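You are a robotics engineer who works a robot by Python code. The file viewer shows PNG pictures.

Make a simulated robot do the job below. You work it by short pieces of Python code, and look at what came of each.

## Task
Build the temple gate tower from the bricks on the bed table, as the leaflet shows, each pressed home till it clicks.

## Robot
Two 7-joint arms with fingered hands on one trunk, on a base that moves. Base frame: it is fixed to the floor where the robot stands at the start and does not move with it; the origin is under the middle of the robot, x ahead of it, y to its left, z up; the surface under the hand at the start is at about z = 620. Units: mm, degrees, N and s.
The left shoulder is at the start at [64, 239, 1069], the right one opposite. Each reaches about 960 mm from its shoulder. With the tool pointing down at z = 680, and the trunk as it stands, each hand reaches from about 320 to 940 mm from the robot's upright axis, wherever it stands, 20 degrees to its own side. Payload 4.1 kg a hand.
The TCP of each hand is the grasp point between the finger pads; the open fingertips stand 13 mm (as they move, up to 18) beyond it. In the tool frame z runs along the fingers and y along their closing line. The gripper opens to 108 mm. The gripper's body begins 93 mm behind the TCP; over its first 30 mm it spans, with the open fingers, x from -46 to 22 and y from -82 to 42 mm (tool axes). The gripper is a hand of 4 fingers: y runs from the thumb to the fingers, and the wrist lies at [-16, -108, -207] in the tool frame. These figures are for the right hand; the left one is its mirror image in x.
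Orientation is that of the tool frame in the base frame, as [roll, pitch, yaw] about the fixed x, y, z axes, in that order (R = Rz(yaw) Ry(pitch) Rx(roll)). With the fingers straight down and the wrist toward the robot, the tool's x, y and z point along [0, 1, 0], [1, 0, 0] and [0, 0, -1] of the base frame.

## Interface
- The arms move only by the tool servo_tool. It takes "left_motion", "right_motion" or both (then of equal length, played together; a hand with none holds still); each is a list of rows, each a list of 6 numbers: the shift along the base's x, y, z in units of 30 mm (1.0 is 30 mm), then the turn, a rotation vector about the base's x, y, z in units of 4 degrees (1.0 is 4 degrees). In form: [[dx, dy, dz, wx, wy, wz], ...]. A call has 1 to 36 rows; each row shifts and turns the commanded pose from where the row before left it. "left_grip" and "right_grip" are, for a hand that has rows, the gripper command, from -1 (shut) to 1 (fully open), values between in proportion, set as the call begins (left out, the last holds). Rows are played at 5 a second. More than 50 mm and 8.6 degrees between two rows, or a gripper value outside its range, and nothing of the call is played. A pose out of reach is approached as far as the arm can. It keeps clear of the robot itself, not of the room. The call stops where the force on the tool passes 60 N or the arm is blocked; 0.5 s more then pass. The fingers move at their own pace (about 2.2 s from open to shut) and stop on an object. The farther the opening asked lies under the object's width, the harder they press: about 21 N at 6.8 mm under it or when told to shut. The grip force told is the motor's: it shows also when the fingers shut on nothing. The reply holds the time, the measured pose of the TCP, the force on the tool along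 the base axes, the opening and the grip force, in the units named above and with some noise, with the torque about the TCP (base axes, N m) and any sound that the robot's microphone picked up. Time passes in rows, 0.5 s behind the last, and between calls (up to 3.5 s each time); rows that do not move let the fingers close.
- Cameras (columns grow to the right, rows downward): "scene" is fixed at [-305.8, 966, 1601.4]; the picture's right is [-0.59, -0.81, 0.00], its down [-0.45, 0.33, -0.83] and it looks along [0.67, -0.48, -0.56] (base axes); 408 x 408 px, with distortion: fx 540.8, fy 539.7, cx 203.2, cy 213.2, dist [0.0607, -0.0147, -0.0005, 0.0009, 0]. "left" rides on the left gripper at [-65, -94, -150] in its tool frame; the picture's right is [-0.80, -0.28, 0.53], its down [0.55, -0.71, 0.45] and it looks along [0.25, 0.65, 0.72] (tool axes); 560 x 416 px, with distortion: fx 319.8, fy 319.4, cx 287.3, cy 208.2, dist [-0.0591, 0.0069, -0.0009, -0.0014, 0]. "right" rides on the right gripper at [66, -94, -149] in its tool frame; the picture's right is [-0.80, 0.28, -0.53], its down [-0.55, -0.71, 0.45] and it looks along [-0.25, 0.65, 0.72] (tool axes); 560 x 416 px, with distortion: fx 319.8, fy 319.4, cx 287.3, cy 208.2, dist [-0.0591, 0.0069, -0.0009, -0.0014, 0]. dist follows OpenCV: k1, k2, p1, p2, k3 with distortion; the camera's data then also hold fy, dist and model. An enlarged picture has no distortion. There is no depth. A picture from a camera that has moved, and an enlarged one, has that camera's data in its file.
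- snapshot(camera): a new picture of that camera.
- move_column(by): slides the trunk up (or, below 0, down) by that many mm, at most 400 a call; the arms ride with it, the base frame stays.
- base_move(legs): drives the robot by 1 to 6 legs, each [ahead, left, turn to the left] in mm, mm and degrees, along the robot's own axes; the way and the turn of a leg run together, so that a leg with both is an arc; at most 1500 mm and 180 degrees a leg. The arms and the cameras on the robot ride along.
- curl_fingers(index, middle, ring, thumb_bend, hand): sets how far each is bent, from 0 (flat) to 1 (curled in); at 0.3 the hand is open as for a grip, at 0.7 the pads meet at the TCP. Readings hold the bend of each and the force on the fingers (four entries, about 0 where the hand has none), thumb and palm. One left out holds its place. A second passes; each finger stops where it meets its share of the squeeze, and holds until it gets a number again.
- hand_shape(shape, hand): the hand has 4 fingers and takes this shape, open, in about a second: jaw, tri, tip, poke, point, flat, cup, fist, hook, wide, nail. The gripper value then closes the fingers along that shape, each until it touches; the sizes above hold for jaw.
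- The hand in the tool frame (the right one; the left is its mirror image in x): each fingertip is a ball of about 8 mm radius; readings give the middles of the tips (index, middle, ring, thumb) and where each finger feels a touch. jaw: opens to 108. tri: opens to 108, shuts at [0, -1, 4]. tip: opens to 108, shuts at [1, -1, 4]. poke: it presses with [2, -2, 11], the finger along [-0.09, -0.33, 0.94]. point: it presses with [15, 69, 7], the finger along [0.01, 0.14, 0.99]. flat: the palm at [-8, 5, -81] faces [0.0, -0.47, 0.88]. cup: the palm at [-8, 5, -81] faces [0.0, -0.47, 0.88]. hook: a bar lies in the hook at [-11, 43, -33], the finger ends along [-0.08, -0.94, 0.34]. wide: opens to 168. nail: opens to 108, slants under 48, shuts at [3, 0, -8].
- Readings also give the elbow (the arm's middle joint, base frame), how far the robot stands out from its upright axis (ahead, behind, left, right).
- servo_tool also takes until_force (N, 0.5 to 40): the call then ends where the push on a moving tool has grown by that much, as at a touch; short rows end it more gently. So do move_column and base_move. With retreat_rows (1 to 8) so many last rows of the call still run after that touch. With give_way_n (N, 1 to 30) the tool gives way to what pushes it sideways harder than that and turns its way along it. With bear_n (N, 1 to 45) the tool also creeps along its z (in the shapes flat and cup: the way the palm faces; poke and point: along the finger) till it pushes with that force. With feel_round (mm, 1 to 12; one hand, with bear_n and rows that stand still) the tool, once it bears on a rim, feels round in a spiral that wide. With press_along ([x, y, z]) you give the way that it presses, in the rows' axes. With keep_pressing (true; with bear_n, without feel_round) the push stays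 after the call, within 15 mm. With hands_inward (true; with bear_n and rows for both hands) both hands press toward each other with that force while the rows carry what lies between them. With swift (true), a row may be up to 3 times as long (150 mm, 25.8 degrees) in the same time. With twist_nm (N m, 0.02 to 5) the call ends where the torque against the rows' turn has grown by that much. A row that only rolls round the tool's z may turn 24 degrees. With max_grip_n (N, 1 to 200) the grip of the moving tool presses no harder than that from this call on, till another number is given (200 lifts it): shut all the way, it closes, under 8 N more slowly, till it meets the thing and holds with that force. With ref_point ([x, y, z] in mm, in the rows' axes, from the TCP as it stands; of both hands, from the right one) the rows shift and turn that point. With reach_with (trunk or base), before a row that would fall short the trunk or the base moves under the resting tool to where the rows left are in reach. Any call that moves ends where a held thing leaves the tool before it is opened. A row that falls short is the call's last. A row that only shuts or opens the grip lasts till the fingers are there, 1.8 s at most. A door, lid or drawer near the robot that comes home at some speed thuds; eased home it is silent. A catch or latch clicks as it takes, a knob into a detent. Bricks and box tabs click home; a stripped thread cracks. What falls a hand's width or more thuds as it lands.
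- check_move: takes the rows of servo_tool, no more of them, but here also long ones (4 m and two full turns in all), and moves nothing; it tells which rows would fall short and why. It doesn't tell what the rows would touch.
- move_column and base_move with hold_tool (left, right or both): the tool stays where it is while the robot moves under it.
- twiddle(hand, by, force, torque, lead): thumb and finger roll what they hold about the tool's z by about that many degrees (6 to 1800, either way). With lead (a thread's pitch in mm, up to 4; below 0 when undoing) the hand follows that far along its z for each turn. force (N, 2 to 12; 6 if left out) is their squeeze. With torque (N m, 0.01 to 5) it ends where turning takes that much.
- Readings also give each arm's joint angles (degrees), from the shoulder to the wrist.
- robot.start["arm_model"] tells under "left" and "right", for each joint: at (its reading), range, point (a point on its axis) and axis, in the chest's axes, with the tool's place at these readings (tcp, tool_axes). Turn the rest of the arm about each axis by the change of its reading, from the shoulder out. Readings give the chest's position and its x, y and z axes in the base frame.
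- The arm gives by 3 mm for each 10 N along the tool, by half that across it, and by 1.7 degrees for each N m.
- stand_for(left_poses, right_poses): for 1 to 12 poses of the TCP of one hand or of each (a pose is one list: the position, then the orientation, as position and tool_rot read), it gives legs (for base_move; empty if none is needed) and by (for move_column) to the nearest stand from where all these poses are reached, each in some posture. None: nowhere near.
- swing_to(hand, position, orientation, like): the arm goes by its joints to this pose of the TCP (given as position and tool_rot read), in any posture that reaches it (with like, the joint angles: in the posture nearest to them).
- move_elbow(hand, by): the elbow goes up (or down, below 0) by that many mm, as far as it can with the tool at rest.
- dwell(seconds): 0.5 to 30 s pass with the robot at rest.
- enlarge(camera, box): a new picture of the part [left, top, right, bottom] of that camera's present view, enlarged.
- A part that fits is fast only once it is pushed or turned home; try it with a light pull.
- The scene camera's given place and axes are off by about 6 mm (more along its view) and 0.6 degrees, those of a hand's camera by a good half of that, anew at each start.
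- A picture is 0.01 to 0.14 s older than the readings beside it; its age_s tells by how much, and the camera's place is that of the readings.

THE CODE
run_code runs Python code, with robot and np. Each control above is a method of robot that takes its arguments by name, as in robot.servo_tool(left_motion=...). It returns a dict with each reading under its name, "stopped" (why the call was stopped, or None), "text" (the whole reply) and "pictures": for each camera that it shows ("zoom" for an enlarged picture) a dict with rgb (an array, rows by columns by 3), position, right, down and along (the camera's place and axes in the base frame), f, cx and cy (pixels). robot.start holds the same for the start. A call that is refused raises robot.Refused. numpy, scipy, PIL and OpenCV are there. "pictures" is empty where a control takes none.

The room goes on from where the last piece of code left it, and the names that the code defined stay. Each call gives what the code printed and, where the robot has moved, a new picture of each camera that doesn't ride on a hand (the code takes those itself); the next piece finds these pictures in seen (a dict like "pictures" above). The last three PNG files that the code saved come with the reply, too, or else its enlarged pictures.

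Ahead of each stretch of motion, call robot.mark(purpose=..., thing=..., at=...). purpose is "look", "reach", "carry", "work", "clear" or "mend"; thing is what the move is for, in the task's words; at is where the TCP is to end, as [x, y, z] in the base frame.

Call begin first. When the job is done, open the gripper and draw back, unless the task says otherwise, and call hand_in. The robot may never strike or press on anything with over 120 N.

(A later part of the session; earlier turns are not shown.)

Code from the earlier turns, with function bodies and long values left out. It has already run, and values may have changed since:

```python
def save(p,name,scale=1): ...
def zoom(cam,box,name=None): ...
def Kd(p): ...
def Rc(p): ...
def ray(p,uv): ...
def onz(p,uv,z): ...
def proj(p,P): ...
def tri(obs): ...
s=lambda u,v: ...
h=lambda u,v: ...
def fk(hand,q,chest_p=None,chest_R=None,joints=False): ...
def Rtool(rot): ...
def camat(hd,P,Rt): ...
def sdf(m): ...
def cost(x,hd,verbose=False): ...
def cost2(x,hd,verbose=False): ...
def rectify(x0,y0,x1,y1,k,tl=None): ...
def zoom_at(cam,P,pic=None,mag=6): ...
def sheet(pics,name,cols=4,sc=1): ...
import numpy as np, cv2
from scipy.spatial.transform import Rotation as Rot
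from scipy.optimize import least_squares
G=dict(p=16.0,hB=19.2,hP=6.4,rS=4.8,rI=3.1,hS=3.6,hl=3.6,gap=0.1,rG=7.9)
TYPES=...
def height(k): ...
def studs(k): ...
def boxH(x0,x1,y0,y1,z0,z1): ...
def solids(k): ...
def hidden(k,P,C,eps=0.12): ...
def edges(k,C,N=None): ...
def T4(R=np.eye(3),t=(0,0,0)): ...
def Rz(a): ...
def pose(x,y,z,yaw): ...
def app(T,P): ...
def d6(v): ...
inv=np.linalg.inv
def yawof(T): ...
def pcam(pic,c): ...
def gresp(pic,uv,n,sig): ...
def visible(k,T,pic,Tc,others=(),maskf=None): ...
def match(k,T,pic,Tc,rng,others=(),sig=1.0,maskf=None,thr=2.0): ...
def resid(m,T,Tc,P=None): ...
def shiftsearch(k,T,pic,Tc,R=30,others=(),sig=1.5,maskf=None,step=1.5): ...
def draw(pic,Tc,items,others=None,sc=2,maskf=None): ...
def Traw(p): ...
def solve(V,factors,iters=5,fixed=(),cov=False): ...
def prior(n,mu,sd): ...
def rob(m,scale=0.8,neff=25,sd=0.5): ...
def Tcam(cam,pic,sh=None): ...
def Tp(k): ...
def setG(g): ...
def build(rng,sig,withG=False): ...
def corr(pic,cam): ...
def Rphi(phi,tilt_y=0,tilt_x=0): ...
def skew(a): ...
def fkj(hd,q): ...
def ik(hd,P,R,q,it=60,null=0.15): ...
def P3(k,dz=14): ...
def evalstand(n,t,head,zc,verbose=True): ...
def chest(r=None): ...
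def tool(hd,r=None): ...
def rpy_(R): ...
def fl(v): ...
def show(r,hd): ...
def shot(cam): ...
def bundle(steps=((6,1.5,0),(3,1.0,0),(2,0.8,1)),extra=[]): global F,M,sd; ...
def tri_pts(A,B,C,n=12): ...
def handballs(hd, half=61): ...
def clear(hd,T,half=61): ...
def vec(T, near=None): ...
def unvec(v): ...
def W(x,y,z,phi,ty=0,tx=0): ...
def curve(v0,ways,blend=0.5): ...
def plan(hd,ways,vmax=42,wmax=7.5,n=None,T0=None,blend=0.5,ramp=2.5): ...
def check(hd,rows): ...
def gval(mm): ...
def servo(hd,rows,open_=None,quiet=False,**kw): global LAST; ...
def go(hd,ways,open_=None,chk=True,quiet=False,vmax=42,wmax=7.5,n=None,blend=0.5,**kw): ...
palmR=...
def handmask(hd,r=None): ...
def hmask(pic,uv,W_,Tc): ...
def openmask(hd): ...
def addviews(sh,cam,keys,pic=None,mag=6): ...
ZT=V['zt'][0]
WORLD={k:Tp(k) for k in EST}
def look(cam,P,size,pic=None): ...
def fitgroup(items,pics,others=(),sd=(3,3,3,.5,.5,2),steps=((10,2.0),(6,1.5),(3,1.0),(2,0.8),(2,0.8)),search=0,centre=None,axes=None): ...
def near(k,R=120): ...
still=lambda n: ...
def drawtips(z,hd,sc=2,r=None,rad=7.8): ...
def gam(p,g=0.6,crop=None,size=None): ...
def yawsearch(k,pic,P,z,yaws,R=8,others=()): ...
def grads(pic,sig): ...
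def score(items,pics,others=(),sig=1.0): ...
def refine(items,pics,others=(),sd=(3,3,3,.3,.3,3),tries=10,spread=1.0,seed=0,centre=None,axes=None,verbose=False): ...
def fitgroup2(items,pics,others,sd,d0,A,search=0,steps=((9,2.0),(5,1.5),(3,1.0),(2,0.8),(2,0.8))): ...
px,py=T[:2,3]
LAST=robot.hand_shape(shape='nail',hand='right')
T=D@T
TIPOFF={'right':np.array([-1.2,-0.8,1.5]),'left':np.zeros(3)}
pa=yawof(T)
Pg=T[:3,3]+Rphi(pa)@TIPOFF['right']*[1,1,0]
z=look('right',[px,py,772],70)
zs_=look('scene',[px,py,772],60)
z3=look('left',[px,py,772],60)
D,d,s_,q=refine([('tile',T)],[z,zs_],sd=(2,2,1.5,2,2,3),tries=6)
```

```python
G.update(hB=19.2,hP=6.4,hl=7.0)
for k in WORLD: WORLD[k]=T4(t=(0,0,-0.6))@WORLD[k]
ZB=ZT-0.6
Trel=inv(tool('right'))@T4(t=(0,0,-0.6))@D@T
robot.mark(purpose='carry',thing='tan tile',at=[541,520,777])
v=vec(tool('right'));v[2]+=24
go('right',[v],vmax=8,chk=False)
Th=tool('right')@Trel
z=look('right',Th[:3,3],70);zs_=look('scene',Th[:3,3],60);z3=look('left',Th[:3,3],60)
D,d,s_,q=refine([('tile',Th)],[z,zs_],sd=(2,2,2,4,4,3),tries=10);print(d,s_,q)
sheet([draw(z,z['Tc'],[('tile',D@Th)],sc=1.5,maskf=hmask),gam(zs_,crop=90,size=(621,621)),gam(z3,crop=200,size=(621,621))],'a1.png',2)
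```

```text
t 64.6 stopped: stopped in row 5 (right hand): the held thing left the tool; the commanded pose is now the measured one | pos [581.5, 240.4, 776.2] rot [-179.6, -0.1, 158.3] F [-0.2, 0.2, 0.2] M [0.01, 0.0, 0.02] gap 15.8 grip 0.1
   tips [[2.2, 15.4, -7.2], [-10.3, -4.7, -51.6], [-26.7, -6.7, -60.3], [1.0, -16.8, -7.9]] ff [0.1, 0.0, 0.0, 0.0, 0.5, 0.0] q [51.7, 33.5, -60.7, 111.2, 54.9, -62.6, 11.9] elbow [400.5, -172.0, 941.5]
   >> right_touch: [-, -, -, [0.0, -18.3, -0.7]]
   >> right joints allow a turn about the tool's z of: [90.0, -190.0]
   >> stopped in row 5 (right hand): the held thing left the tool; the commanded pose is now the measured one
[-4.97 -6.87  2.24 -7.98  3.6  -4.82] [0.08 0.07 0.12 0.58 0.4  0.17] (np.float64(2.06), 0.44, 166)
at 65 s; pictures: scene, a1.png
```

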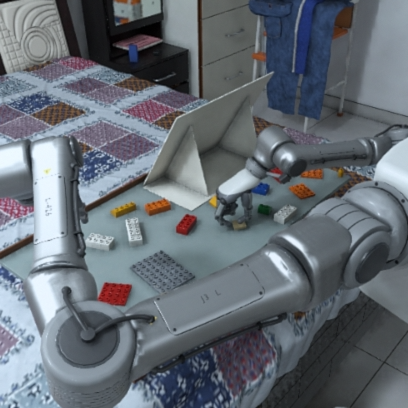

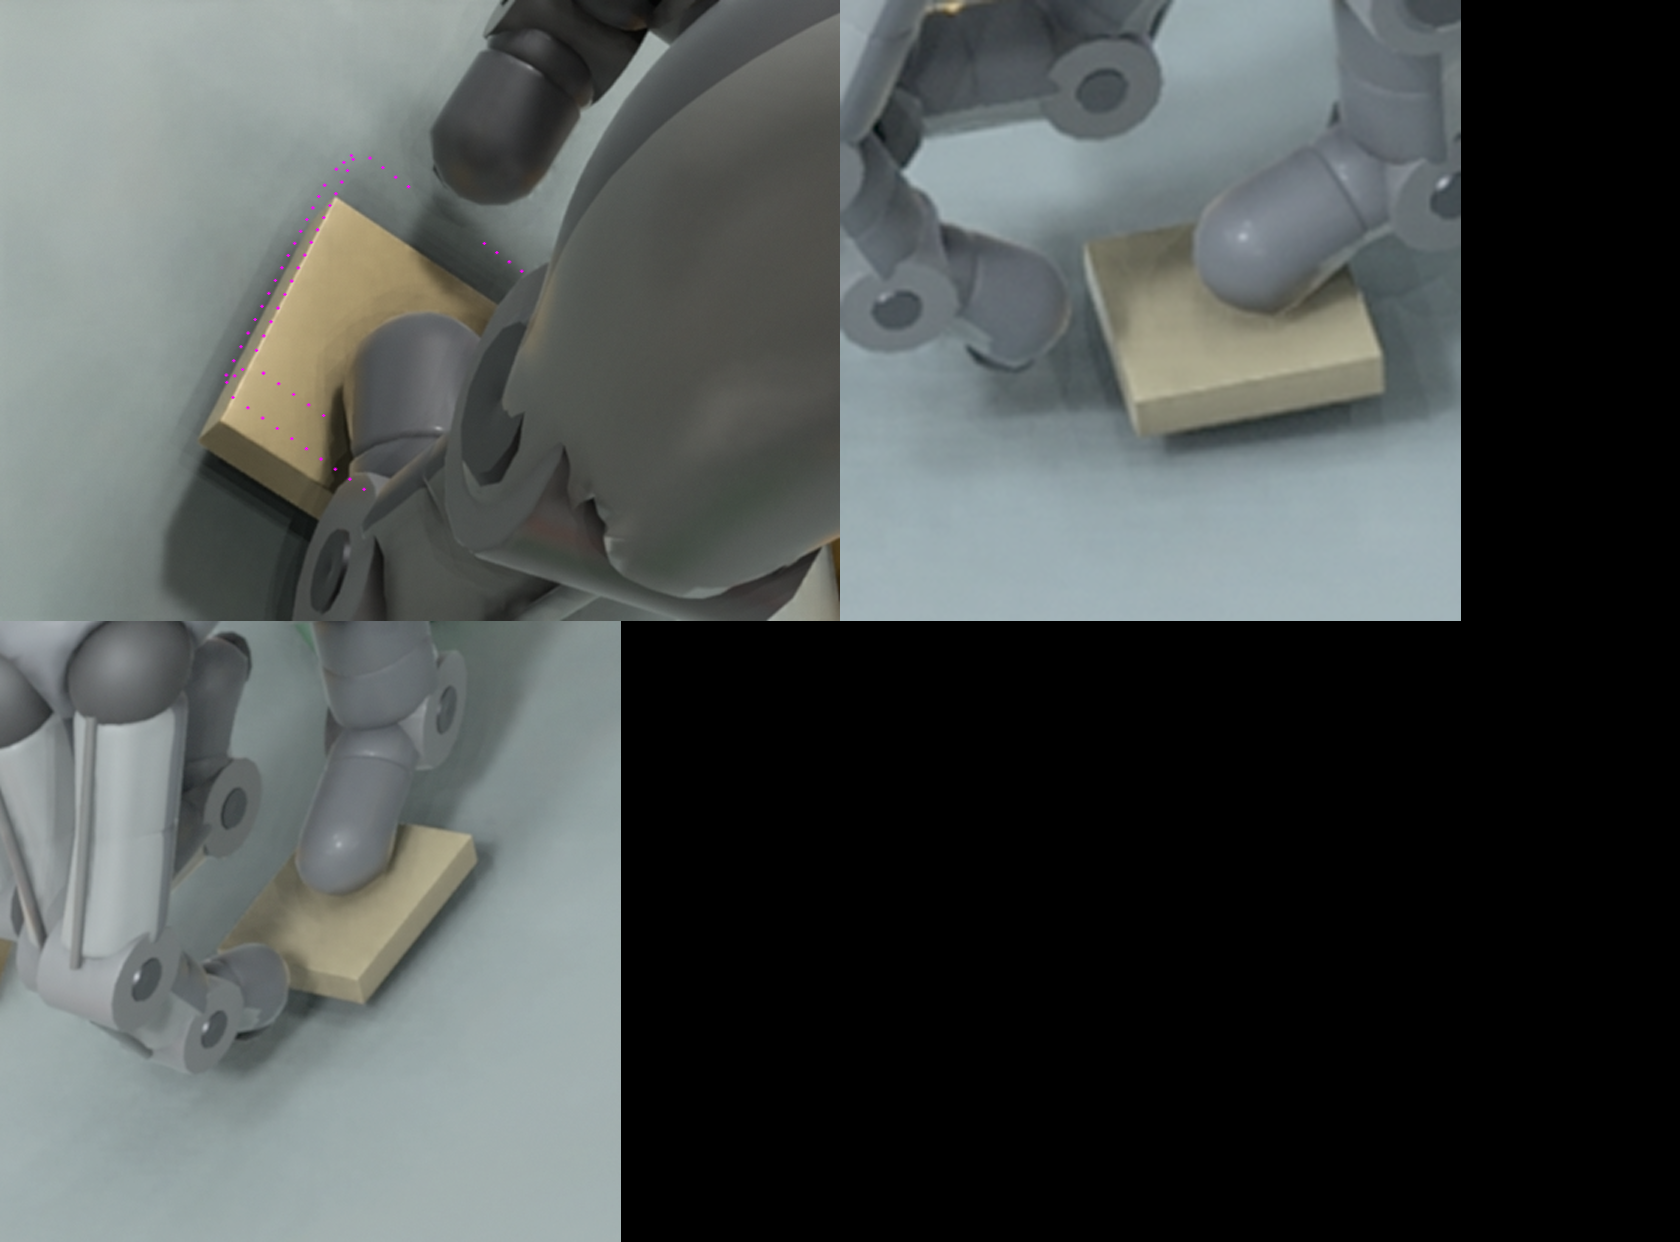

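```python
Pl=np.array([[15.8,15.8,6.4],[-15.8,15.8,6.4],[-15.8,15.8,0]]);p1=np.array([(336,198),(223,419),(200,438)])/1.5
Pl2=np.array([[15.8,-15.8,6.4],[15.8,15.8,6.4],[-15.8,15.8,6.4],[15.8,15.8,0],[-15.8,15.8,0]]);p2=(np.array([(1085,245),(1135,403),(1381,352),(1140,436),(1383,390)])-[840,0])/3.45+114
rr=least_squares(lambda d:np.r_[(pcam(z,app(inv(z['Tc'])@Th@d6(d),Pl))-p1).ravel(),(pcam(zs_,app(inv(zs_['Tc'])@Th@d6(d),Pl2))-p2).ravel()],np.zeros(6));print(rr.x,rr.fun)
Th=Th@d6(rr.x)
D,d,s_,q=refine([('tile',Th)],[z,zs_,z3],sd=(1,1,1,3,3,2),tries=10);print(d,s_,q);Th=D@Th
def tiltof(T): return np.degrees([T[0,2],T[1,2]])
print(Th[:3,3],yawof(Th),tiltof(Th),'thumb in tile',app(inv(Th)@tool('right'),LAST['right_fingertips'][3]))
Trel=inv(tool('right'))@Th;print(Trel)
sheet([draw(x,x['Tc'],[('tile',Th)],sc=1.4,maskf=hmask) for x in (z,zs_,z3)],'a1.png',2)
```

```text
[-10.78  -0.54  -4.6   -2.07   7.49  -4.45] [ 0.13 -0.23  0.42 -0.85 -1.72  1.64 -0.8  -0.25 -0.96 -0.88 -0.61 -0.88 -0.96  0.73  0.06 -0.68]
[ 0.22  0.55 -0.56  1.47 -1.61  0.7 ] [0.03 0.03 0.04 0.16 0.17 0.09] (np.float64(2.92), 0.5, 291)
[576.74 227.15 772.2 ] 62.92409385608053 [-1.06  6.69] thumb in tile [-3.94  0.39 11.75]
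[[ -0.09   0.99   0.06  -0.48]
 [  0.99   0.09   0.09 -14.04]
 [  0.09   0.07  -0.99   4.1 ]
 [  0.     0.     0.     1.  ]]
at 65 s; pictures: a1.png
```

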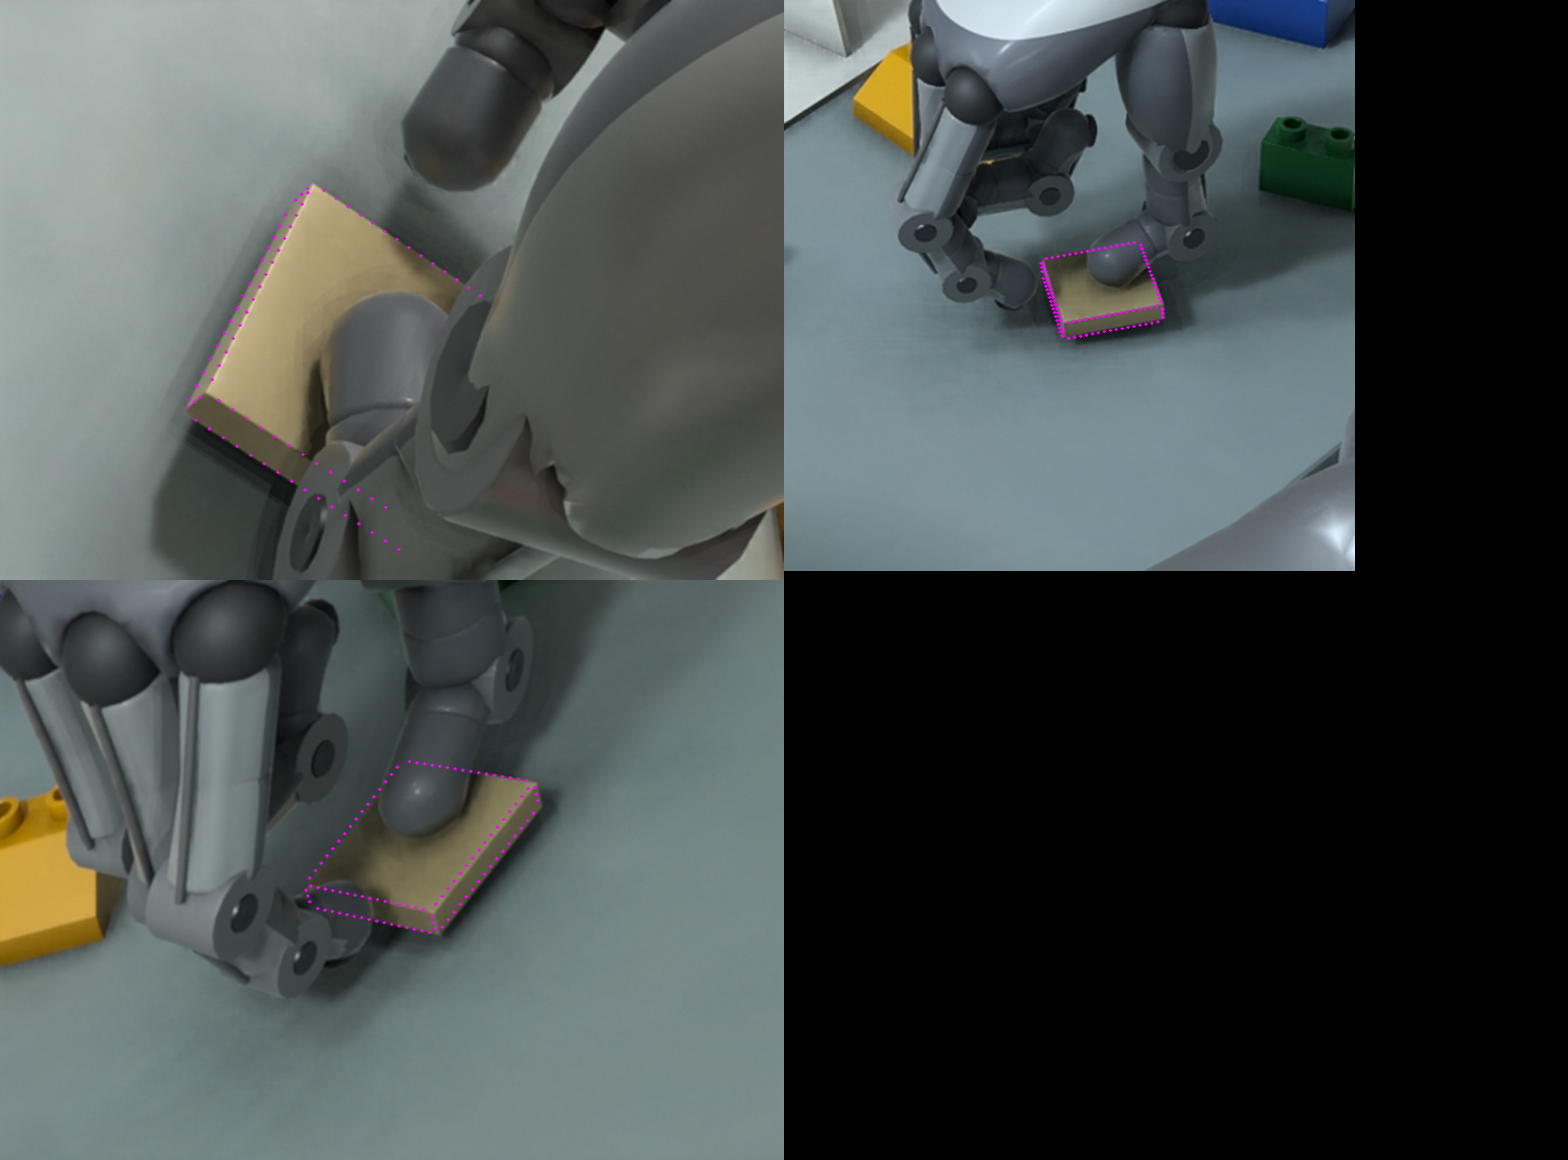

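```python
def handspheres(hd,r=None):
    r=r or LAST;tips=np.array(r[hd+'_fingertips']);sx=1 if hd=='right' else -1;S=[];nail=r[hd+'_shape']=='nail'
    for i,(x,y,z) in enumerate(tips):
        if z<-30: ch=[(x,y,z,9),(x,y+22,z+12,11),(x,45,-45,12),(x,45,-85,13)]
        elif i<3 and nail and z<-2: ch=[(x,y,z,8),(x,y+21,z-5,10),(x,y+34,z-26,11),(x+8*sx,45,-85,12)]
        elif i<3: ch=[(x,y,z,8),(x,y+(14 if y<45 else 8),z-17,10),(x,0.6*y+33,z-42,11),(x,45,-85,12)]
        elif nail and z<-2: ch=[(x,y,z,8),(x-3*sx,y-24,z-10,10.5),(x-4*sx,y-24,z-40,13),(-8*sx,-40,-90,22)]
        else: ch=[(x,y,z,8.3),(x-2*sx,y-9,z-23,10.5),(x-4*sx,0.55*y-26,z-48,13),(-8*sx,-40,-90,22)]
        ch=np.array(ch,float)
        for a,b in zip(ch[:-1],ch[1:]): S+=[a+(b-a)*u for u in np.linspace(0,1,5)]
    S=np.array(S);B=np.array([[-10,25,-95,36],[-10,-20,-115,40],[-12,-50,-140,44],[-16,-80,-170,48],[-16,-108,-207,62]],float);B[:,0]*=sx
    S=np.vstack([S,B]);return np.c_[app(tool(hd,r),S[:,:3]),S[:,3]],len(S)-5
def hmask(pic,uv,W_,Tc):
    ok=np.ones(len(uv),bool)
    if 'mask' in pic:
        u=(uv[:,0]-pic['cx'])/pic['f']*319.8+287.3; v=(uv[:,1]-pic['cy'])/pic['f']*319.8+208.2
        ok&=pic['mask'][np.clip(np.round(v).astype(int),0,415),np.clip(np.round(u).astype(int),0,559)]==0
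    if 'occ' in pic:
        S=pic['occ'];C=Tc[:3,3];d=W_-C;L=np.linalg.norm(d,axis=1);d=d/L[:,None];o=S[:,:3]-C
        t=d@o.T;d2=(o*o).sum(1)[None]-t*t;ok&=~((d2<S[:,3]**2)&(t<L[:,None]+0.3*S[:,3])&(t>0)).any(1)
    return ok
def palmmask(hd):
    m=np.zeros((416,560),np.uint8);poly=palmR.copy()
    if hd=='left': poly[:,0]=567-poly[:,0]
    cv2.fillPoly(m,[np.int32(poly)],1);return m
def look(cam,P,size,pic=None):
    pic=pic or shot(cam);pc=corr(pic,cam);c=(np.array(P)-pc['position'])@Rc(pc)
    mag=float(np.clip(min(pic['rgb'].shape[:2])/(size*pic['f']/max(c[2],1)),1.2,6))
    z=zoom_at(cam,P,pc,mag)
    if z is None: return None
    z['cam']=cam;z['Tc']=Tcam(cam,z);occ=[]
    for hd in ('left','right'):
        S,n=handspheres(hd)
        if hd==cam:
            S=S[:n].copy();S[:,3]+=1.2;S[:,:3]-=tool(hd)[:3,:3]@TIPOFF[hd];S=S[np.linalg.norm(S[:,:3]-tool(hd)[:3,3],axis=1)<85]
        occ.append(S)
    z['occ']=np.vstack(occ)
    if cam!='scene': z['mask']=palmmask(cam)
    return z
# the model, in the base plate's frame (front = +Y)
def cell(c0,c1,r0,r1): return (3.5-(c0+c1)/2)*16,(2.5-(r0+r1)/2)*16
Z={'p':6.4,'w':25.6,'r':44.8,'a':64.0,'o':70.4,'y':89.6,'rp':96.0,'g':115.2,'t':134.4}
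BUILT={'base':np.eye(4)}
def TB(): return WORLD['base']
def built(): return [(k,TB()@T) for k,T in BUILT.items()]
def goal(c0,c1,r0,r1,z,yaw): return pose(*cell(c0,c1,r0,r1),z,yaw)
def up(T,dz): return T4(t=(0,0,dz))@T
GOAL={'tile':goal(3,4,0,1,Z['p'],90)}
Tg=TB()@GOAL['tile'];vt=vec(up(Tg,14)@inv(Trel));print(vt)
v0=vec(tool('right'));a=v0.copy();a[2]+=25;a[4:]=vt[4:];b=vt.copy();b[2]+=12
go('right',[a,b,vt],vmax=28,wmax=5)
Th=tool('right')@Trel
pics=[look('right',Th[:3,3],80),look('scene',Th[:3,3],100),look('left',Th[:3,3],90)]
sheet([draw(x,x['Tc'],[('tile',Th)]+built(),sc=1.4,maskf=hmask) for x in pics],'a1.png',2)
```

```text
[538.39 531.18 791.98  99.7    3.58  -5.43]
t 68.2 stopped: None | pos [538.2, 530.8, 790.2] rot [174.5, -3.6, -170.0] F [0.1, -0.1, 0.6] M [-0.02, -0.02, 0.01] gap 15.1 grip 0.1
   tips [[2.2, 15.4, -7.2], [-10.3, -4.7, -51.6], [-26.7, -6.7, -60.3], [0.8, -16.7, -8.3]] ff [0.1, 0.1, 0.0, 0.0, 0.3, 0.0] q [74.0, -2.0, -67.2, 68.5, 86.6, -53.5, -24.1] elbow [441.7, 94.8, 1010.7]
   >> right_touch: [-, -, -, [-0.8, -17.1, -1.5]]
   >> right joints allow a turn about the tool's z of: [100.0, -30.0]
at 68 s; pictures: scene, a1.png
```

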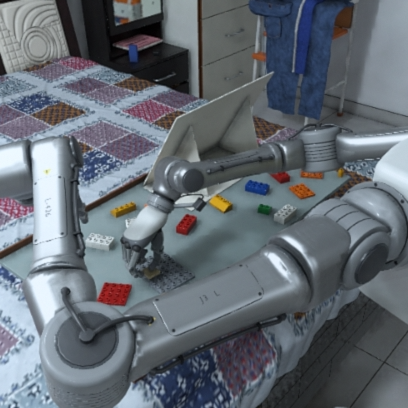

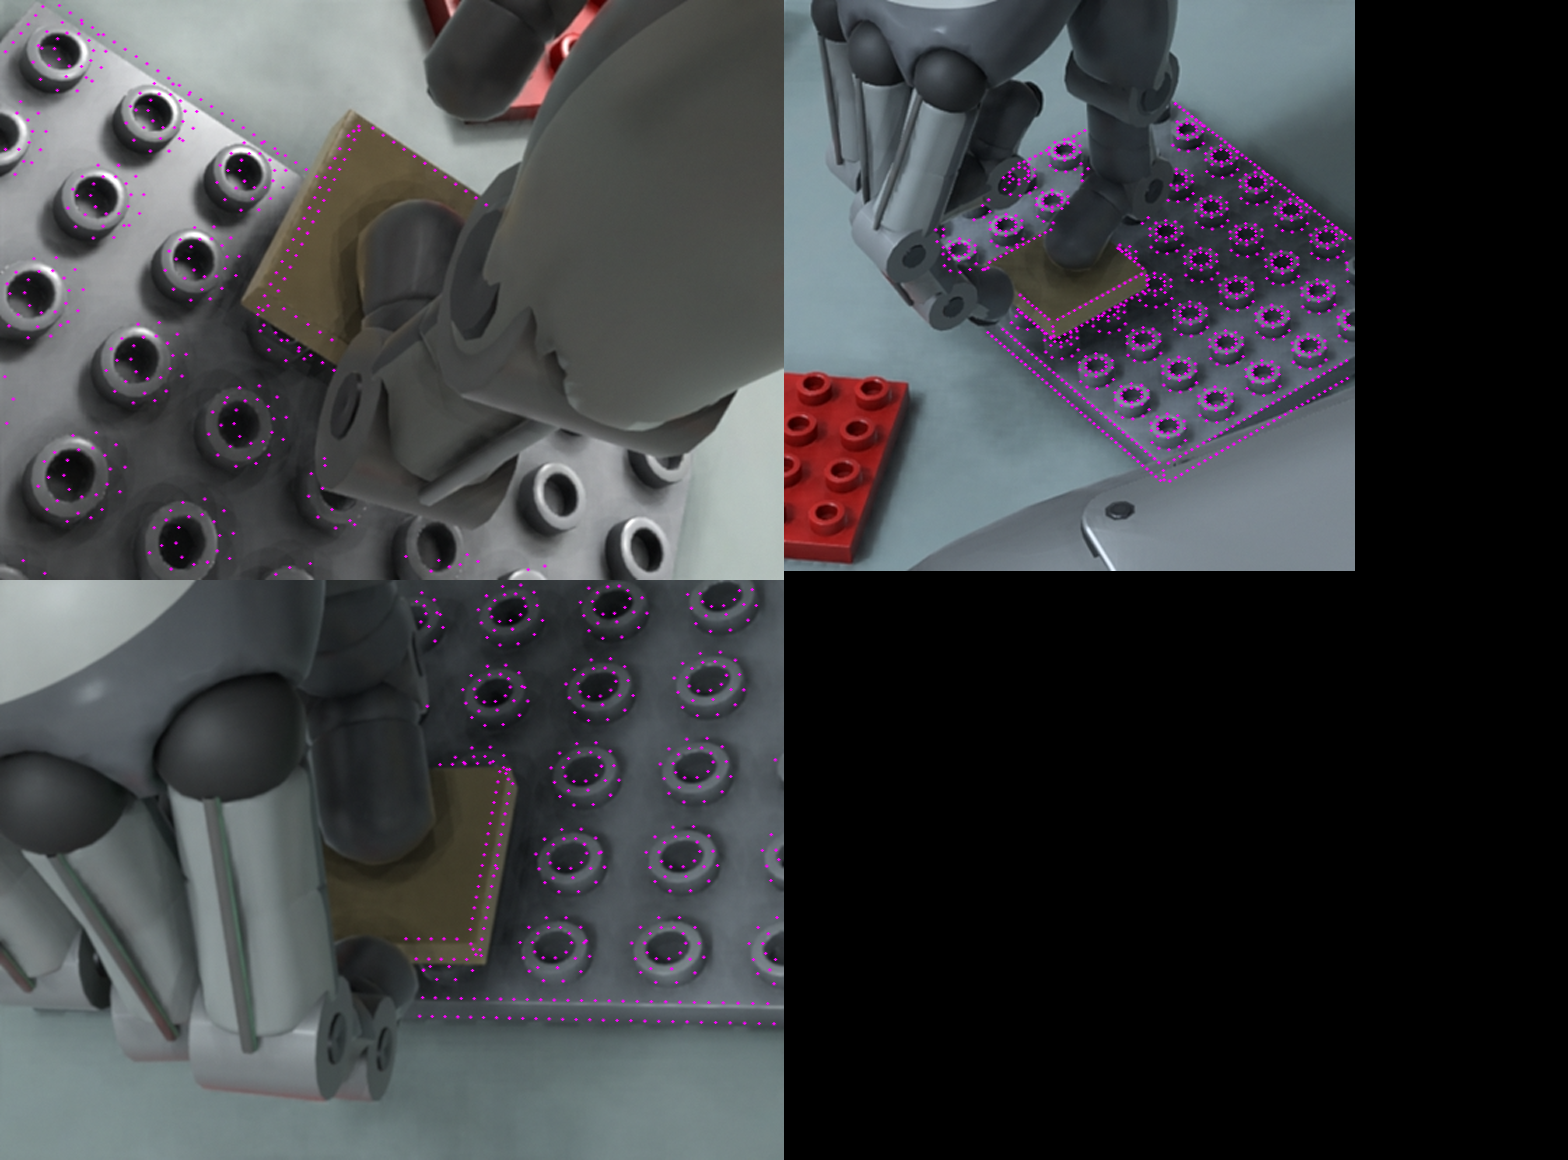

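```python
def register(pic,held=(),sd=(2.5,2.5,2.5,.25,.25,.6),tries=4,items=None):
    items=items or built()
    D,d,s_,q=refine(items,[pic],others=held,sd=sd,tries=tries,centre=TB()[:3,3])
    pic['Tc0']=pic['Tc'].copy();pic['Tc']=inv(D)@pic['Tc'];pic['D']=D
    pic['occ']=np.c_[app(inv(D),pic['occ'][:,:3]),pic['occ'][:,3]] if pic['cam']==pic.get('work') else pic['occ']
    return d,q
def err(Th,Tg):
    """held pose relative to its seat, in the base plate's axes: du,dv,dz, tilt about u, about v, yaw"""
    B=TB()[:3,:3];return np.r_[B.T@(Th[:3,3]-Tg[:3,3]),B.T@Rot.from_matrix(Th[:3,:3]@Tg[:3,:3].T).as_rotvec(degrees=True)]
def measure(hd,k,cams=('right','scene','left'),sd=(1.5,1.5,1.5,2,2,2),size=None,name='a1.png',Tguess=None,tries=8,each=True):
    global Trel,PICS,DOWN
    Th=tool(hd)@Trel if Tguess is None else Tguess;pics=[];size=size or max(TYPES[k][1:])*16+50
    for cam in sorted(cams,key=lambda c:c!=hd):
        p=look(cam,app(Th,[0,0,height(k)/2]),size if cam!='scene' else 100)
        if p is None: continue
        p['work']=hd;d,q=register(p,[(k,Th)])
        print(' reg',cam,d,q)
        if q[1]<0.45 or q[2]<60: continue
        if cam==hd: DOWN=p['D'];Th=inv(DOWN)@Th
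        pics.append(p)
    Tg=TB()@GOAL[k];PICS=pics
    D,d,s_,q=refine([(k,Th)],pics,others=built(),sd=sd,tries=tries);Tj=D@Th
    print('joint: err',err(Tj,Tg),'sd',s_,q,'moved',d)
    if each and len(pics)>1:
        for p in pics:
            D1,d1,s1,q1=refine([(k,Tj)],[p],others=built(),sd=(.7,.7,.3,1,1,1),tries=2);print('   ',p['cam'],err(D1@Tj,Tg),q1)
    Trel=inv(tool(hd))@DOWN@Tj
    sheet([draw(x,x['Tc'],[(k,Tj)]+built(),sc=1.4,maskf=hmask) for x in pics],name,2)
    return Tj
Tj=measure('right','tile')
```

```text
reg right [-1.4  -1.18 -0.7   0.05 -0.02  0.06] (np.float64(3.45), 0.87, 325)
 reg scene [-0.47  0.1   0.4  -0.04 -0.03 -0.01] (np.float64(3.25), 0.88, 986)
 reg left [-0.67  0.96 -0.04  0.07  0.01  0.05] (np.float64(3.09), 0.84, 381)
joint: err [-1.51  0.51 14.03 -0.58  0.27 -0.3 ] sd [0.03 0.03 0.04 0.16 0.18 0.09] (np.float64(3.42), 0.93, 197) moved [-2.78 -0.44  1.14 -0.6   0.15 -0.19]
    right [-1.42  0.64 13.98 -1.45 -0.62 -0.17] (np.float64(3.38), 0.91, 65)
    scene [-1.5   0.6  14.03 -0.29  0.39 -0.05] (np.float64(3.51), 0.95, 76)
    left [-1.57  0.56 14.02 -0.37  0.66 -0.28] (np.float64(3.51), 0.98, 56)
at 68 s; pictures: a1.png
```

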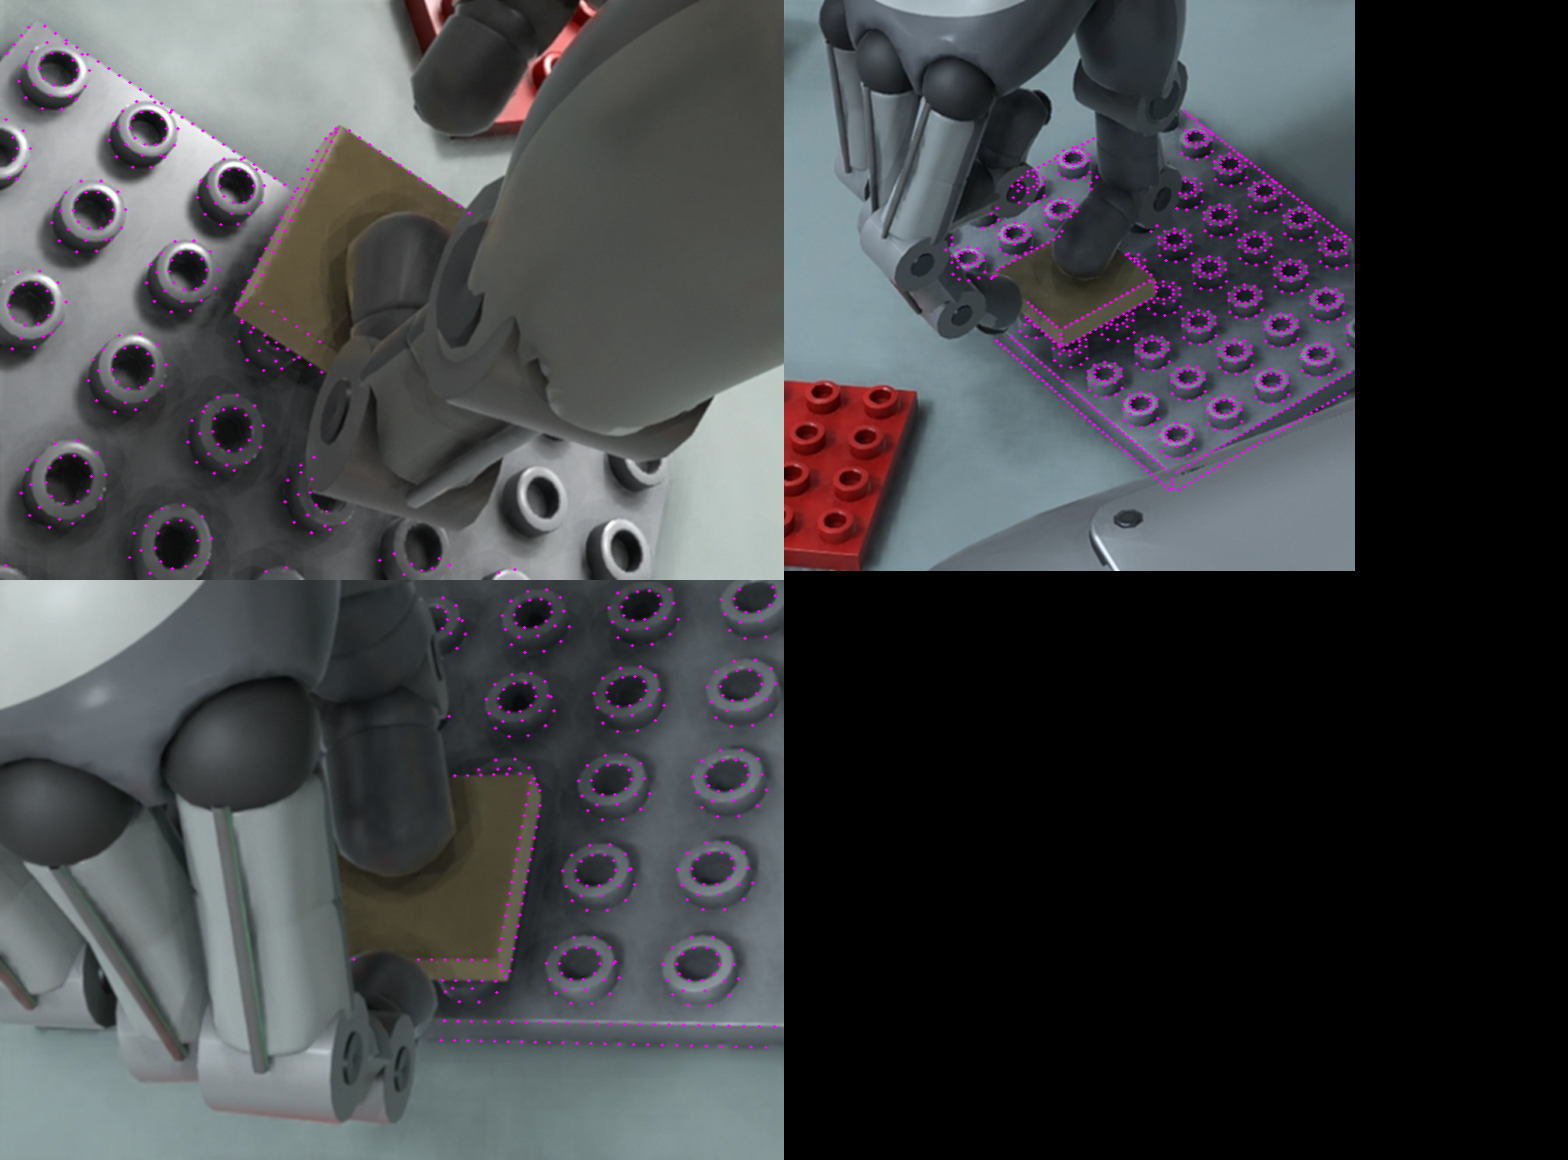

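```python
def approach(hd,k,Tj,dz,n=None,gain=1.0,off=(0,0),rot=1.0,**kw):
    """move so that the held piece stands dz over its seat"""
    Tg=up(TB()@GOAL[k],dz)@T4();Tg[:3,3]+=TB()[:3,:3]@np.r_[off,0]
    rv=Rot.from_matrix(Tg[:3,:3]@Tj[:3,:3].T).as_rotvec()*rot;Rr=Rot.from_rotvec(rv).as_matrix()
    T0=tool(hd);pc=(T0@Trel)[:3,3];dp=Tg[:3,3]-Tj[:3,3];dp[:2]*=gain
    T1=T4(Rr@T0[:3,:3],pc+dp+Rr@(T0[:3,3]-pc))
    rows,_=plan(hd,[vec(T1)],vmax=kw.pop('vmax',5),wmax=2,n=n)
    return servo(hd,rows+still(kw.pop('hold',0)),**kw)
approach('right','tile',Tj,6.5)
Tj=measure('right','tile',sd=(1,1,1,1,1,1))
```

```text
t 69.5 stopped: None | pos [539.1, 530.2, 782.8] rot [173.9, -3.0, -169.3] F [-0.3, 0.1, -0.5] M [0.03, 0.01, -0.01] gap 17.2 grip 0.0
   tips [[2.2, 15.4, -7.2], [-10.3, -4.7, -51.6], [-26.7, -6.7, -60.3], [0.9, -15.4, -9.4]] ff [0.1, 0.0, 0.1, 0.0, 0.3, 0.0] q [75.1, -1.2, -70.4, 68.3, 89.7, -50.1, -25.7] elbow [445.3, 90.7, 1014.5]
   >> right joints allow a turn about the tool's z of: [110.0, -30.0]
 reg right [ 0.15 -2.13 -0.8   0.03  0.06  0.01] (np.float64(3.52), 0.85, 340)
 reg scene [-0.49  0.14  0.43 -0.04 -0.05  0.  ] (np.float64(3.23), 0.85, 973)
 reg left [-0.64  0.93 -0.06  0.06  0.02  0.03] (np.float64(3.12), 0.9, 360)
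joint: err [-0.39 -0.1   7.77  2.07  0.17  0.11] sd [0.03 0.03 0.04 0.15 0.18 0.1 ] (np.float64(3.34), 0.89, 199) moved [ 1.66 -0.9   1.2   1.93  0.68 -0.3 ]
    right [-0.45 -0.01  7.69  1.55 -0.55  0.29] (np.float64(3.51), 0.91, 64)
    scene [-0.39 -0.1   7.75  2.31  0.43 -0.14] (np.float64(3.31), 0.88, 78)
    left [-0.28 -0.03  7.77  2.66  0.24  0.38] (np.float64(3.49), 0.98, 58)
at 70 s; pictures: scene, a1.png
```

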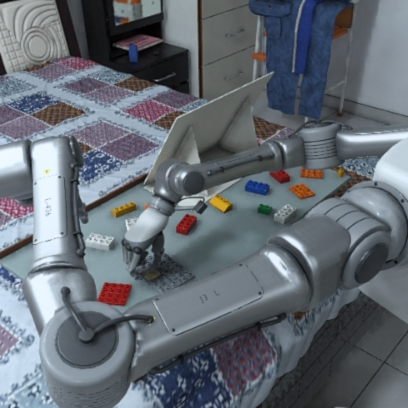

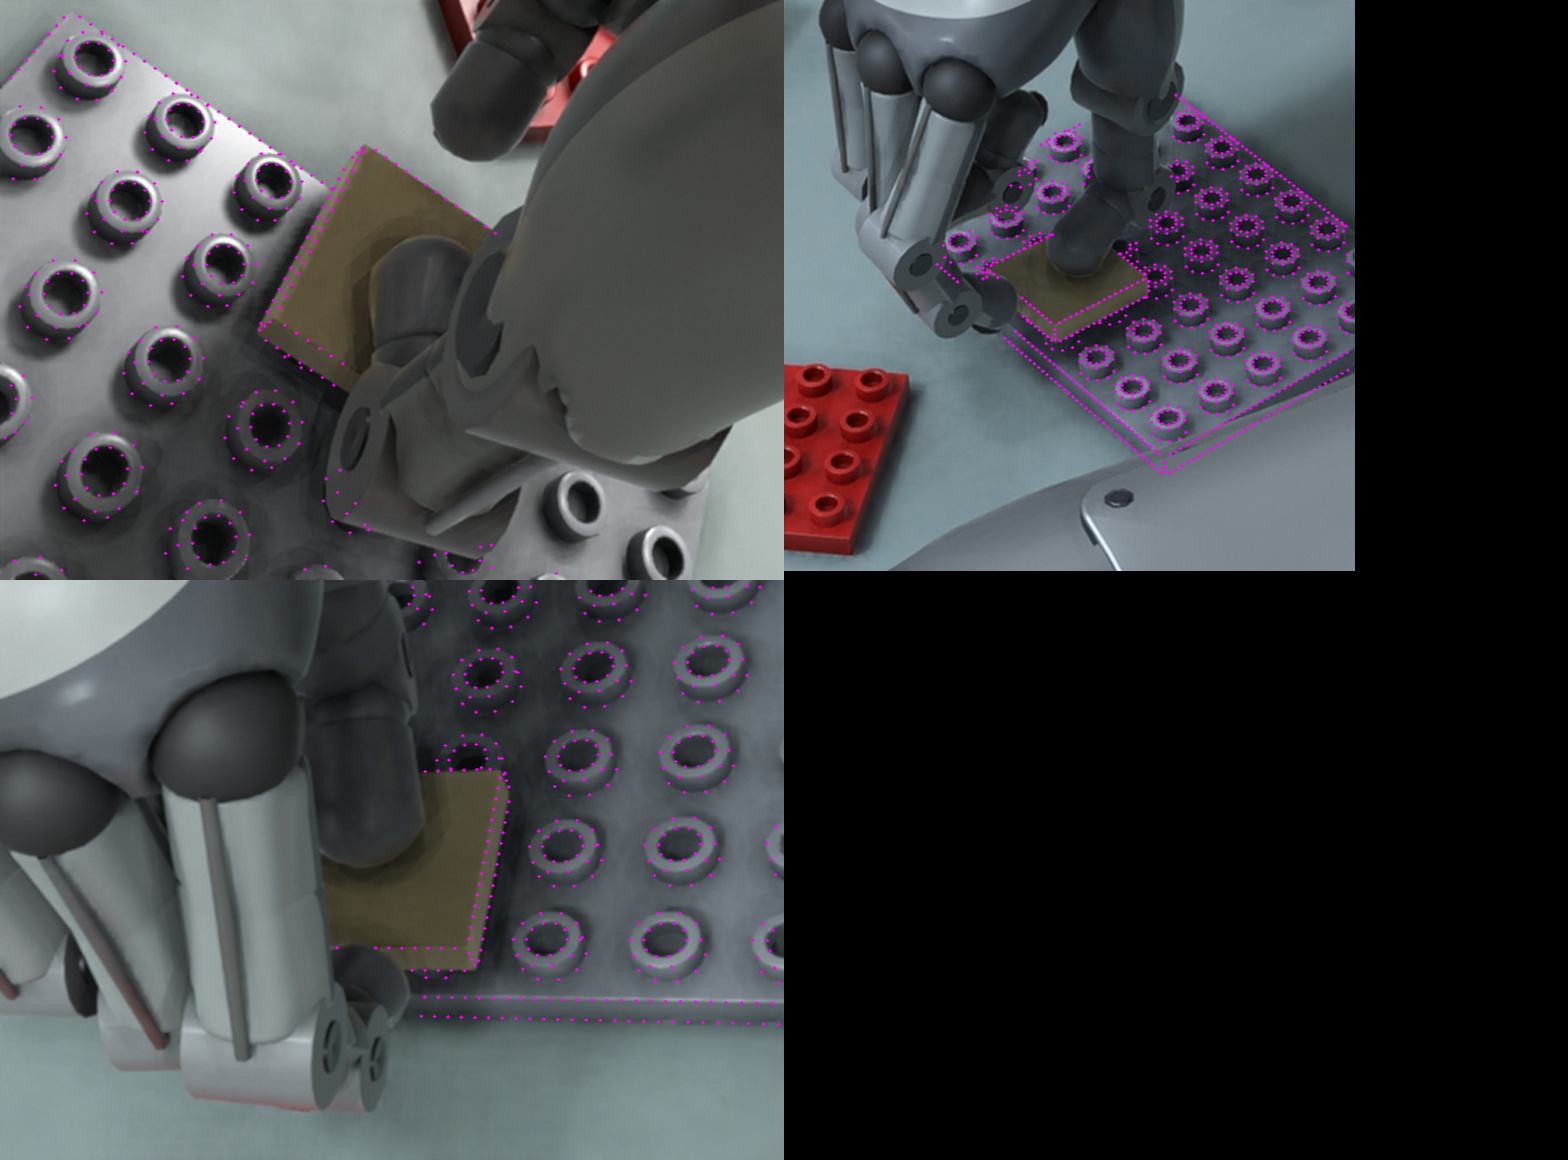

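```python
robot.mark(purpose='work',thing='tan tile',at=fl(np.array(LAST['right_position'])-[0,0,8]))
approach('right','tile',Tj,3.0,rot=0,vmax=2,until_force=4)
Tj=measure('right','tile',sd=(1,1,1.5,2,2,1),each=False)
if np.abs(err(Tj,TB()@GOAL['tile'])[:2]).max()<1.0:
    servo('right',still(8),bear_n=8,press_along=[0,0,-1])
    Tj=measure('right','tile',sd=(1,1,1.5,2,2,1),Tguess=DOWN@up(TB()@GOAL['tile'],1),each=False)
```

```text
t 70.8 stopped: None | pos [540.1, 530.1, 780.3] rot [173.9, -3.2, -169.5] F [0.3, -0.1, 1.7] M [-0.05, 0.06, -0.07] gap 15.4 grip 0.1
   tips [[2.2, 15.4, -7.2], [-10.3, -4.7, -51.6], [-26.7, -6.7, -60.3], [0.9, -15.4, -9.4]] ff [0.1, 0.0, 0.1, 0.1, 4.8, 0.0] q [77.0, -0.8, -73.4, 67.7, 93.1, -47.5, -26.2] elbow [447.2, 92.7, 1025.6]
   >> right_touch: [-, -, -, [1.2, -17.3, -2.1]]
   >> right joints allow a turn about the tool's z of: [110.0, -30.0]
 reg right [ 0.13 -1.42 -0.66  0.08  0.03 -0.05] (np.float64(3.59), 0.84, 361)
 reg scene [-0.42  0.25  0.37 -0.02 -0.02  0.  ] (np.float64(3.27), 0.85, 957)
 reg left [-0.57  0.96 -0.25  0.01 -0.02 -0.01] (np.float64(3.12), 0.86, 372)
joint: err [ 0.02 -0.18  3.48  0.55 -0.94 -0.3 ] sd [0.03 0.03 0.04 0.15 0.2  0.1 ] (np.float64(3.38), 0.92, 193) moved [-0.53  0.76 -1.62 -1.35 -1.44 -0.28]
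t 72.7 stopped: None | pos [539.1, 529.3, 776.5] rot [174.0, -3.2, -169.5] F [-0.9, -2.0, 6.7] M [-0.08, -0.01, 0.03] gap 16.1 grip 0.1
   tips [[2.2, 15.4, -7.2], [-10.3, -4.7, -51.6], [-26.7, -6.7, -60.3], [0.9, -15.4, -9.4]] ff [0.1, 0.1, 0.0, 0.0, 6.3, 0.0] q [76.8, -1.1, -73.3, 67.1, 93.1, -47.6, -26.6] elbow [445.9, 95.9, 1023.8]
   >> left_mean force: [0.12, 0.0, 0.19]
   >> right_mean force: [-0.29, -1.32, 5.76]
   >> right_touch: [-, -, -, [6.3, -12.1, -0.1]]
   >> right joints allow a turn about the tool's z of: [110.0, -20.0]
 reg right [-0.94 -0.69 -0.68  0.04  0.   -0.03] (np.float64(3.67), 0.85, 342)
 reg scene [-0.38  0.46  0.51 -0.04 -0.05 -0.05] (np.float64(3.32), 0.87, 933)
 reg left [-0.42  1.08 -0.18  0.04 -0.03 -0.04] (np.float64(3.2), 0.9, 345)
joint: err [ 0.11 -0.06  1.64  4.   -1.1  -0.43] sd [0.03 0.03 0.04 0.15 0.2  0.1 ] (np.float64(3.13), 0.8, 198) moved [-0.96  0.68  0.59  4.04 -0.8  -0.41]
at 73 s; pictures: scene, a1.png
```

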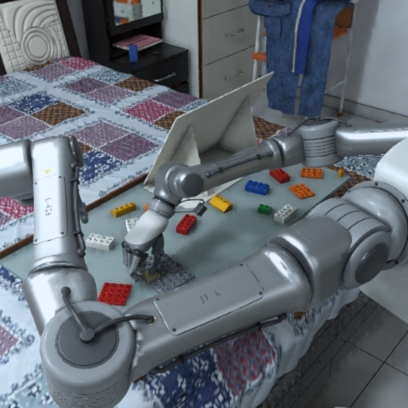

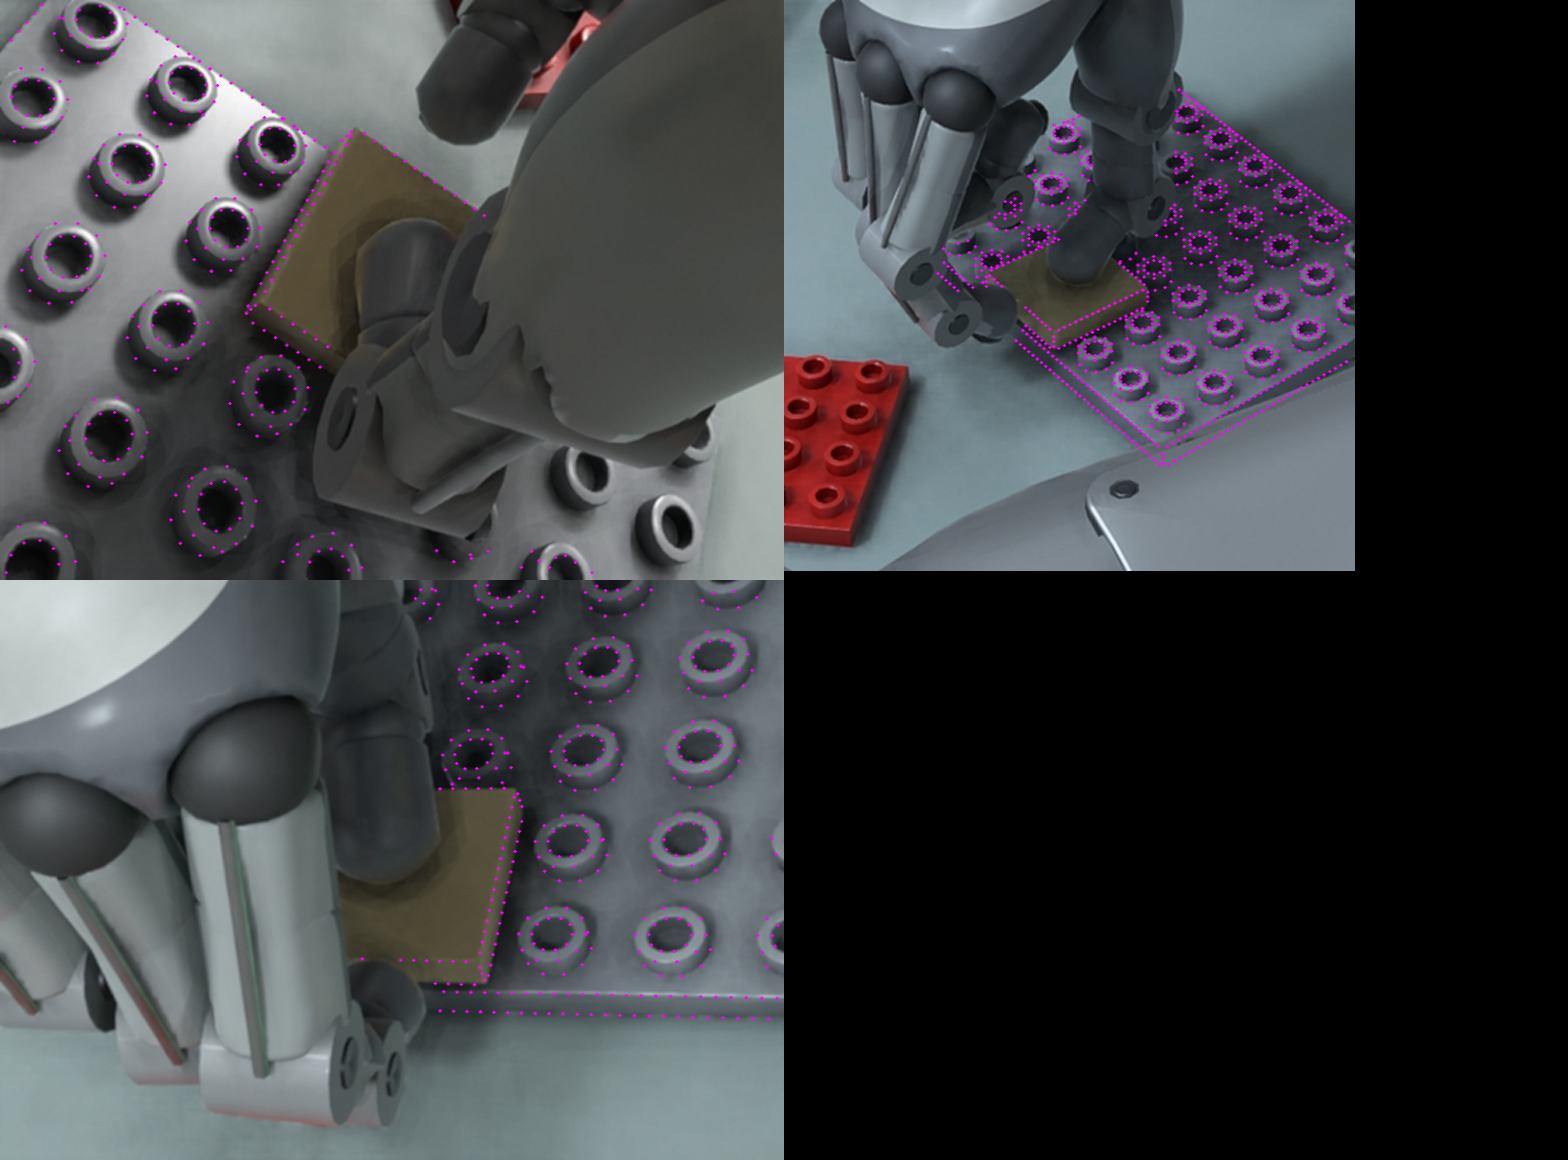

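```python
def fit_seat(k,cams=('scene','left','right'),hd='right',sd=(1,1,1.5,2.5,2.5,1.5),dz=1,track=True,name='a1.png'):
    """follow the base plate with the scene camera, then fit piece k near its seat"""
    global PICS
    if track: trackbase(extra=[(k,up(TB()@GOAL[k],dz))] if k not in BUILT else [])
    Tg=TB()@GOAL[k];pics=[];size=max(TYPES[k][1:])*16+50;oth=[(a,b) for a,b in built() if a!=k]
    for cam in cams:
        p=look(cam,app(Tg,[0,0,height(k)/2]),size if cam!='scene' else 100)
        if p is None: continue
        p['work']=cam;d,q=register(p,[(k,up(Tg,dz))],items=oth)
        if q[1]<0.45 or q[2]<60: print(' skip',cam,d,q);continue
        pics.append(p)
    D,d,s_,q=refine([(k,up(Tg,dz))],pics,others=oth,sd=sd,tries=8);Tj=D@up(Tg,dz);PICS=pics
    print('seat',k,'err',err(Tj,Tg),'sd',s_,q,[p['cam'] for p in pics])
    sheet([draw(x,x['Tc'],[(k,Tj)]+oth,sc=1.4,maskf=hmask) for x in pics],name,2)
    return Tj
def trackbase(cam='scene',extra=(),R=3,yaw=1.5,tries=6):
    p=look(cam,app(TB(),[0,0,10]),140)
    D,d,s_,q=refine(built(),[p],others=extra,sd=(R,R,.01,.01,.01,yaw),tries=tries,centre=TB()[:3,3])
    print(' base moved',d[[0,1,5]],q)
    if q[1]>0.5 and q[2]>80: WORLD['base']=D@TB()
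    return p
trackbase(extra=[('tile',Tj)])
ydir=tool('right')[:3,1]*[1,1,0];ydir/=np.linalg.norm(ydir)
rows=[fl(np.r_[ydir*s_/30,0,0,0]) for s_ in (6,5.5,4)]+still(2)
servo('right',rows,open_=46,bear_n=5,press_along=[0,0,-1])
trackbase(extra=[('tile',Tj)],R=7,yaw=4,tries=12)
Tj=fit_seat('tile',track=False)
print('thumb in tile',app(inv(Tj)@tool('right'),LAST['right_fingertips'][3]))
```

```text
base moved [0.08 0.27 0.04] (np.float64(3.34), 0.84, 1036)
t 74.0 stopped: None | pos [536.8, 544.3, 777.2] rot [174.3, -3.0, -169.6] F [0.5, -1.5, 5.0] M [-0.16, -0.02, 0.03] gap 47.2 grip 0.0
   tips [[-0.2, 30.2, -8.0], [-9.7, -3.9, -51.3], [-26.7, -6.7, -60.3], [-1.0, -32.5, -9.3]] ff [0.1, 0.0, 0.0, 0.0, 0.7, 0.0] q [77.4, -3.6, -72.9, 64.1, 93.2, -47.9, -27.2] elbow [444.5, 111.9, 1025.4]
   >> left_mean force: [0.12, -0.03, -0.04]
   >> right_mean force: [0.52, -1.3, 4.87]
   >> right_touch: [-, -, -, [1.4, -30.0, -1.6]]
   >> right joints allow a turn about the tool's z of: [110.0, -20.0]
 base moved [-0.29  1.6  -0.01] (np.float64(3.26), 0.85, 1113)
seat tile err [ 0.01 -0.07  0.74 -0.37 -2.51 -0.08] sd [0.03 0.03 0.04 0.15 0.2  0.1 ] (np.float64(3.19), 0.87, 225) ['scene', 'left', 'right']
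thumb in tile [-8.11 -3.2   9.7 ]
at 74 s; pictures: scene, a1.png
```

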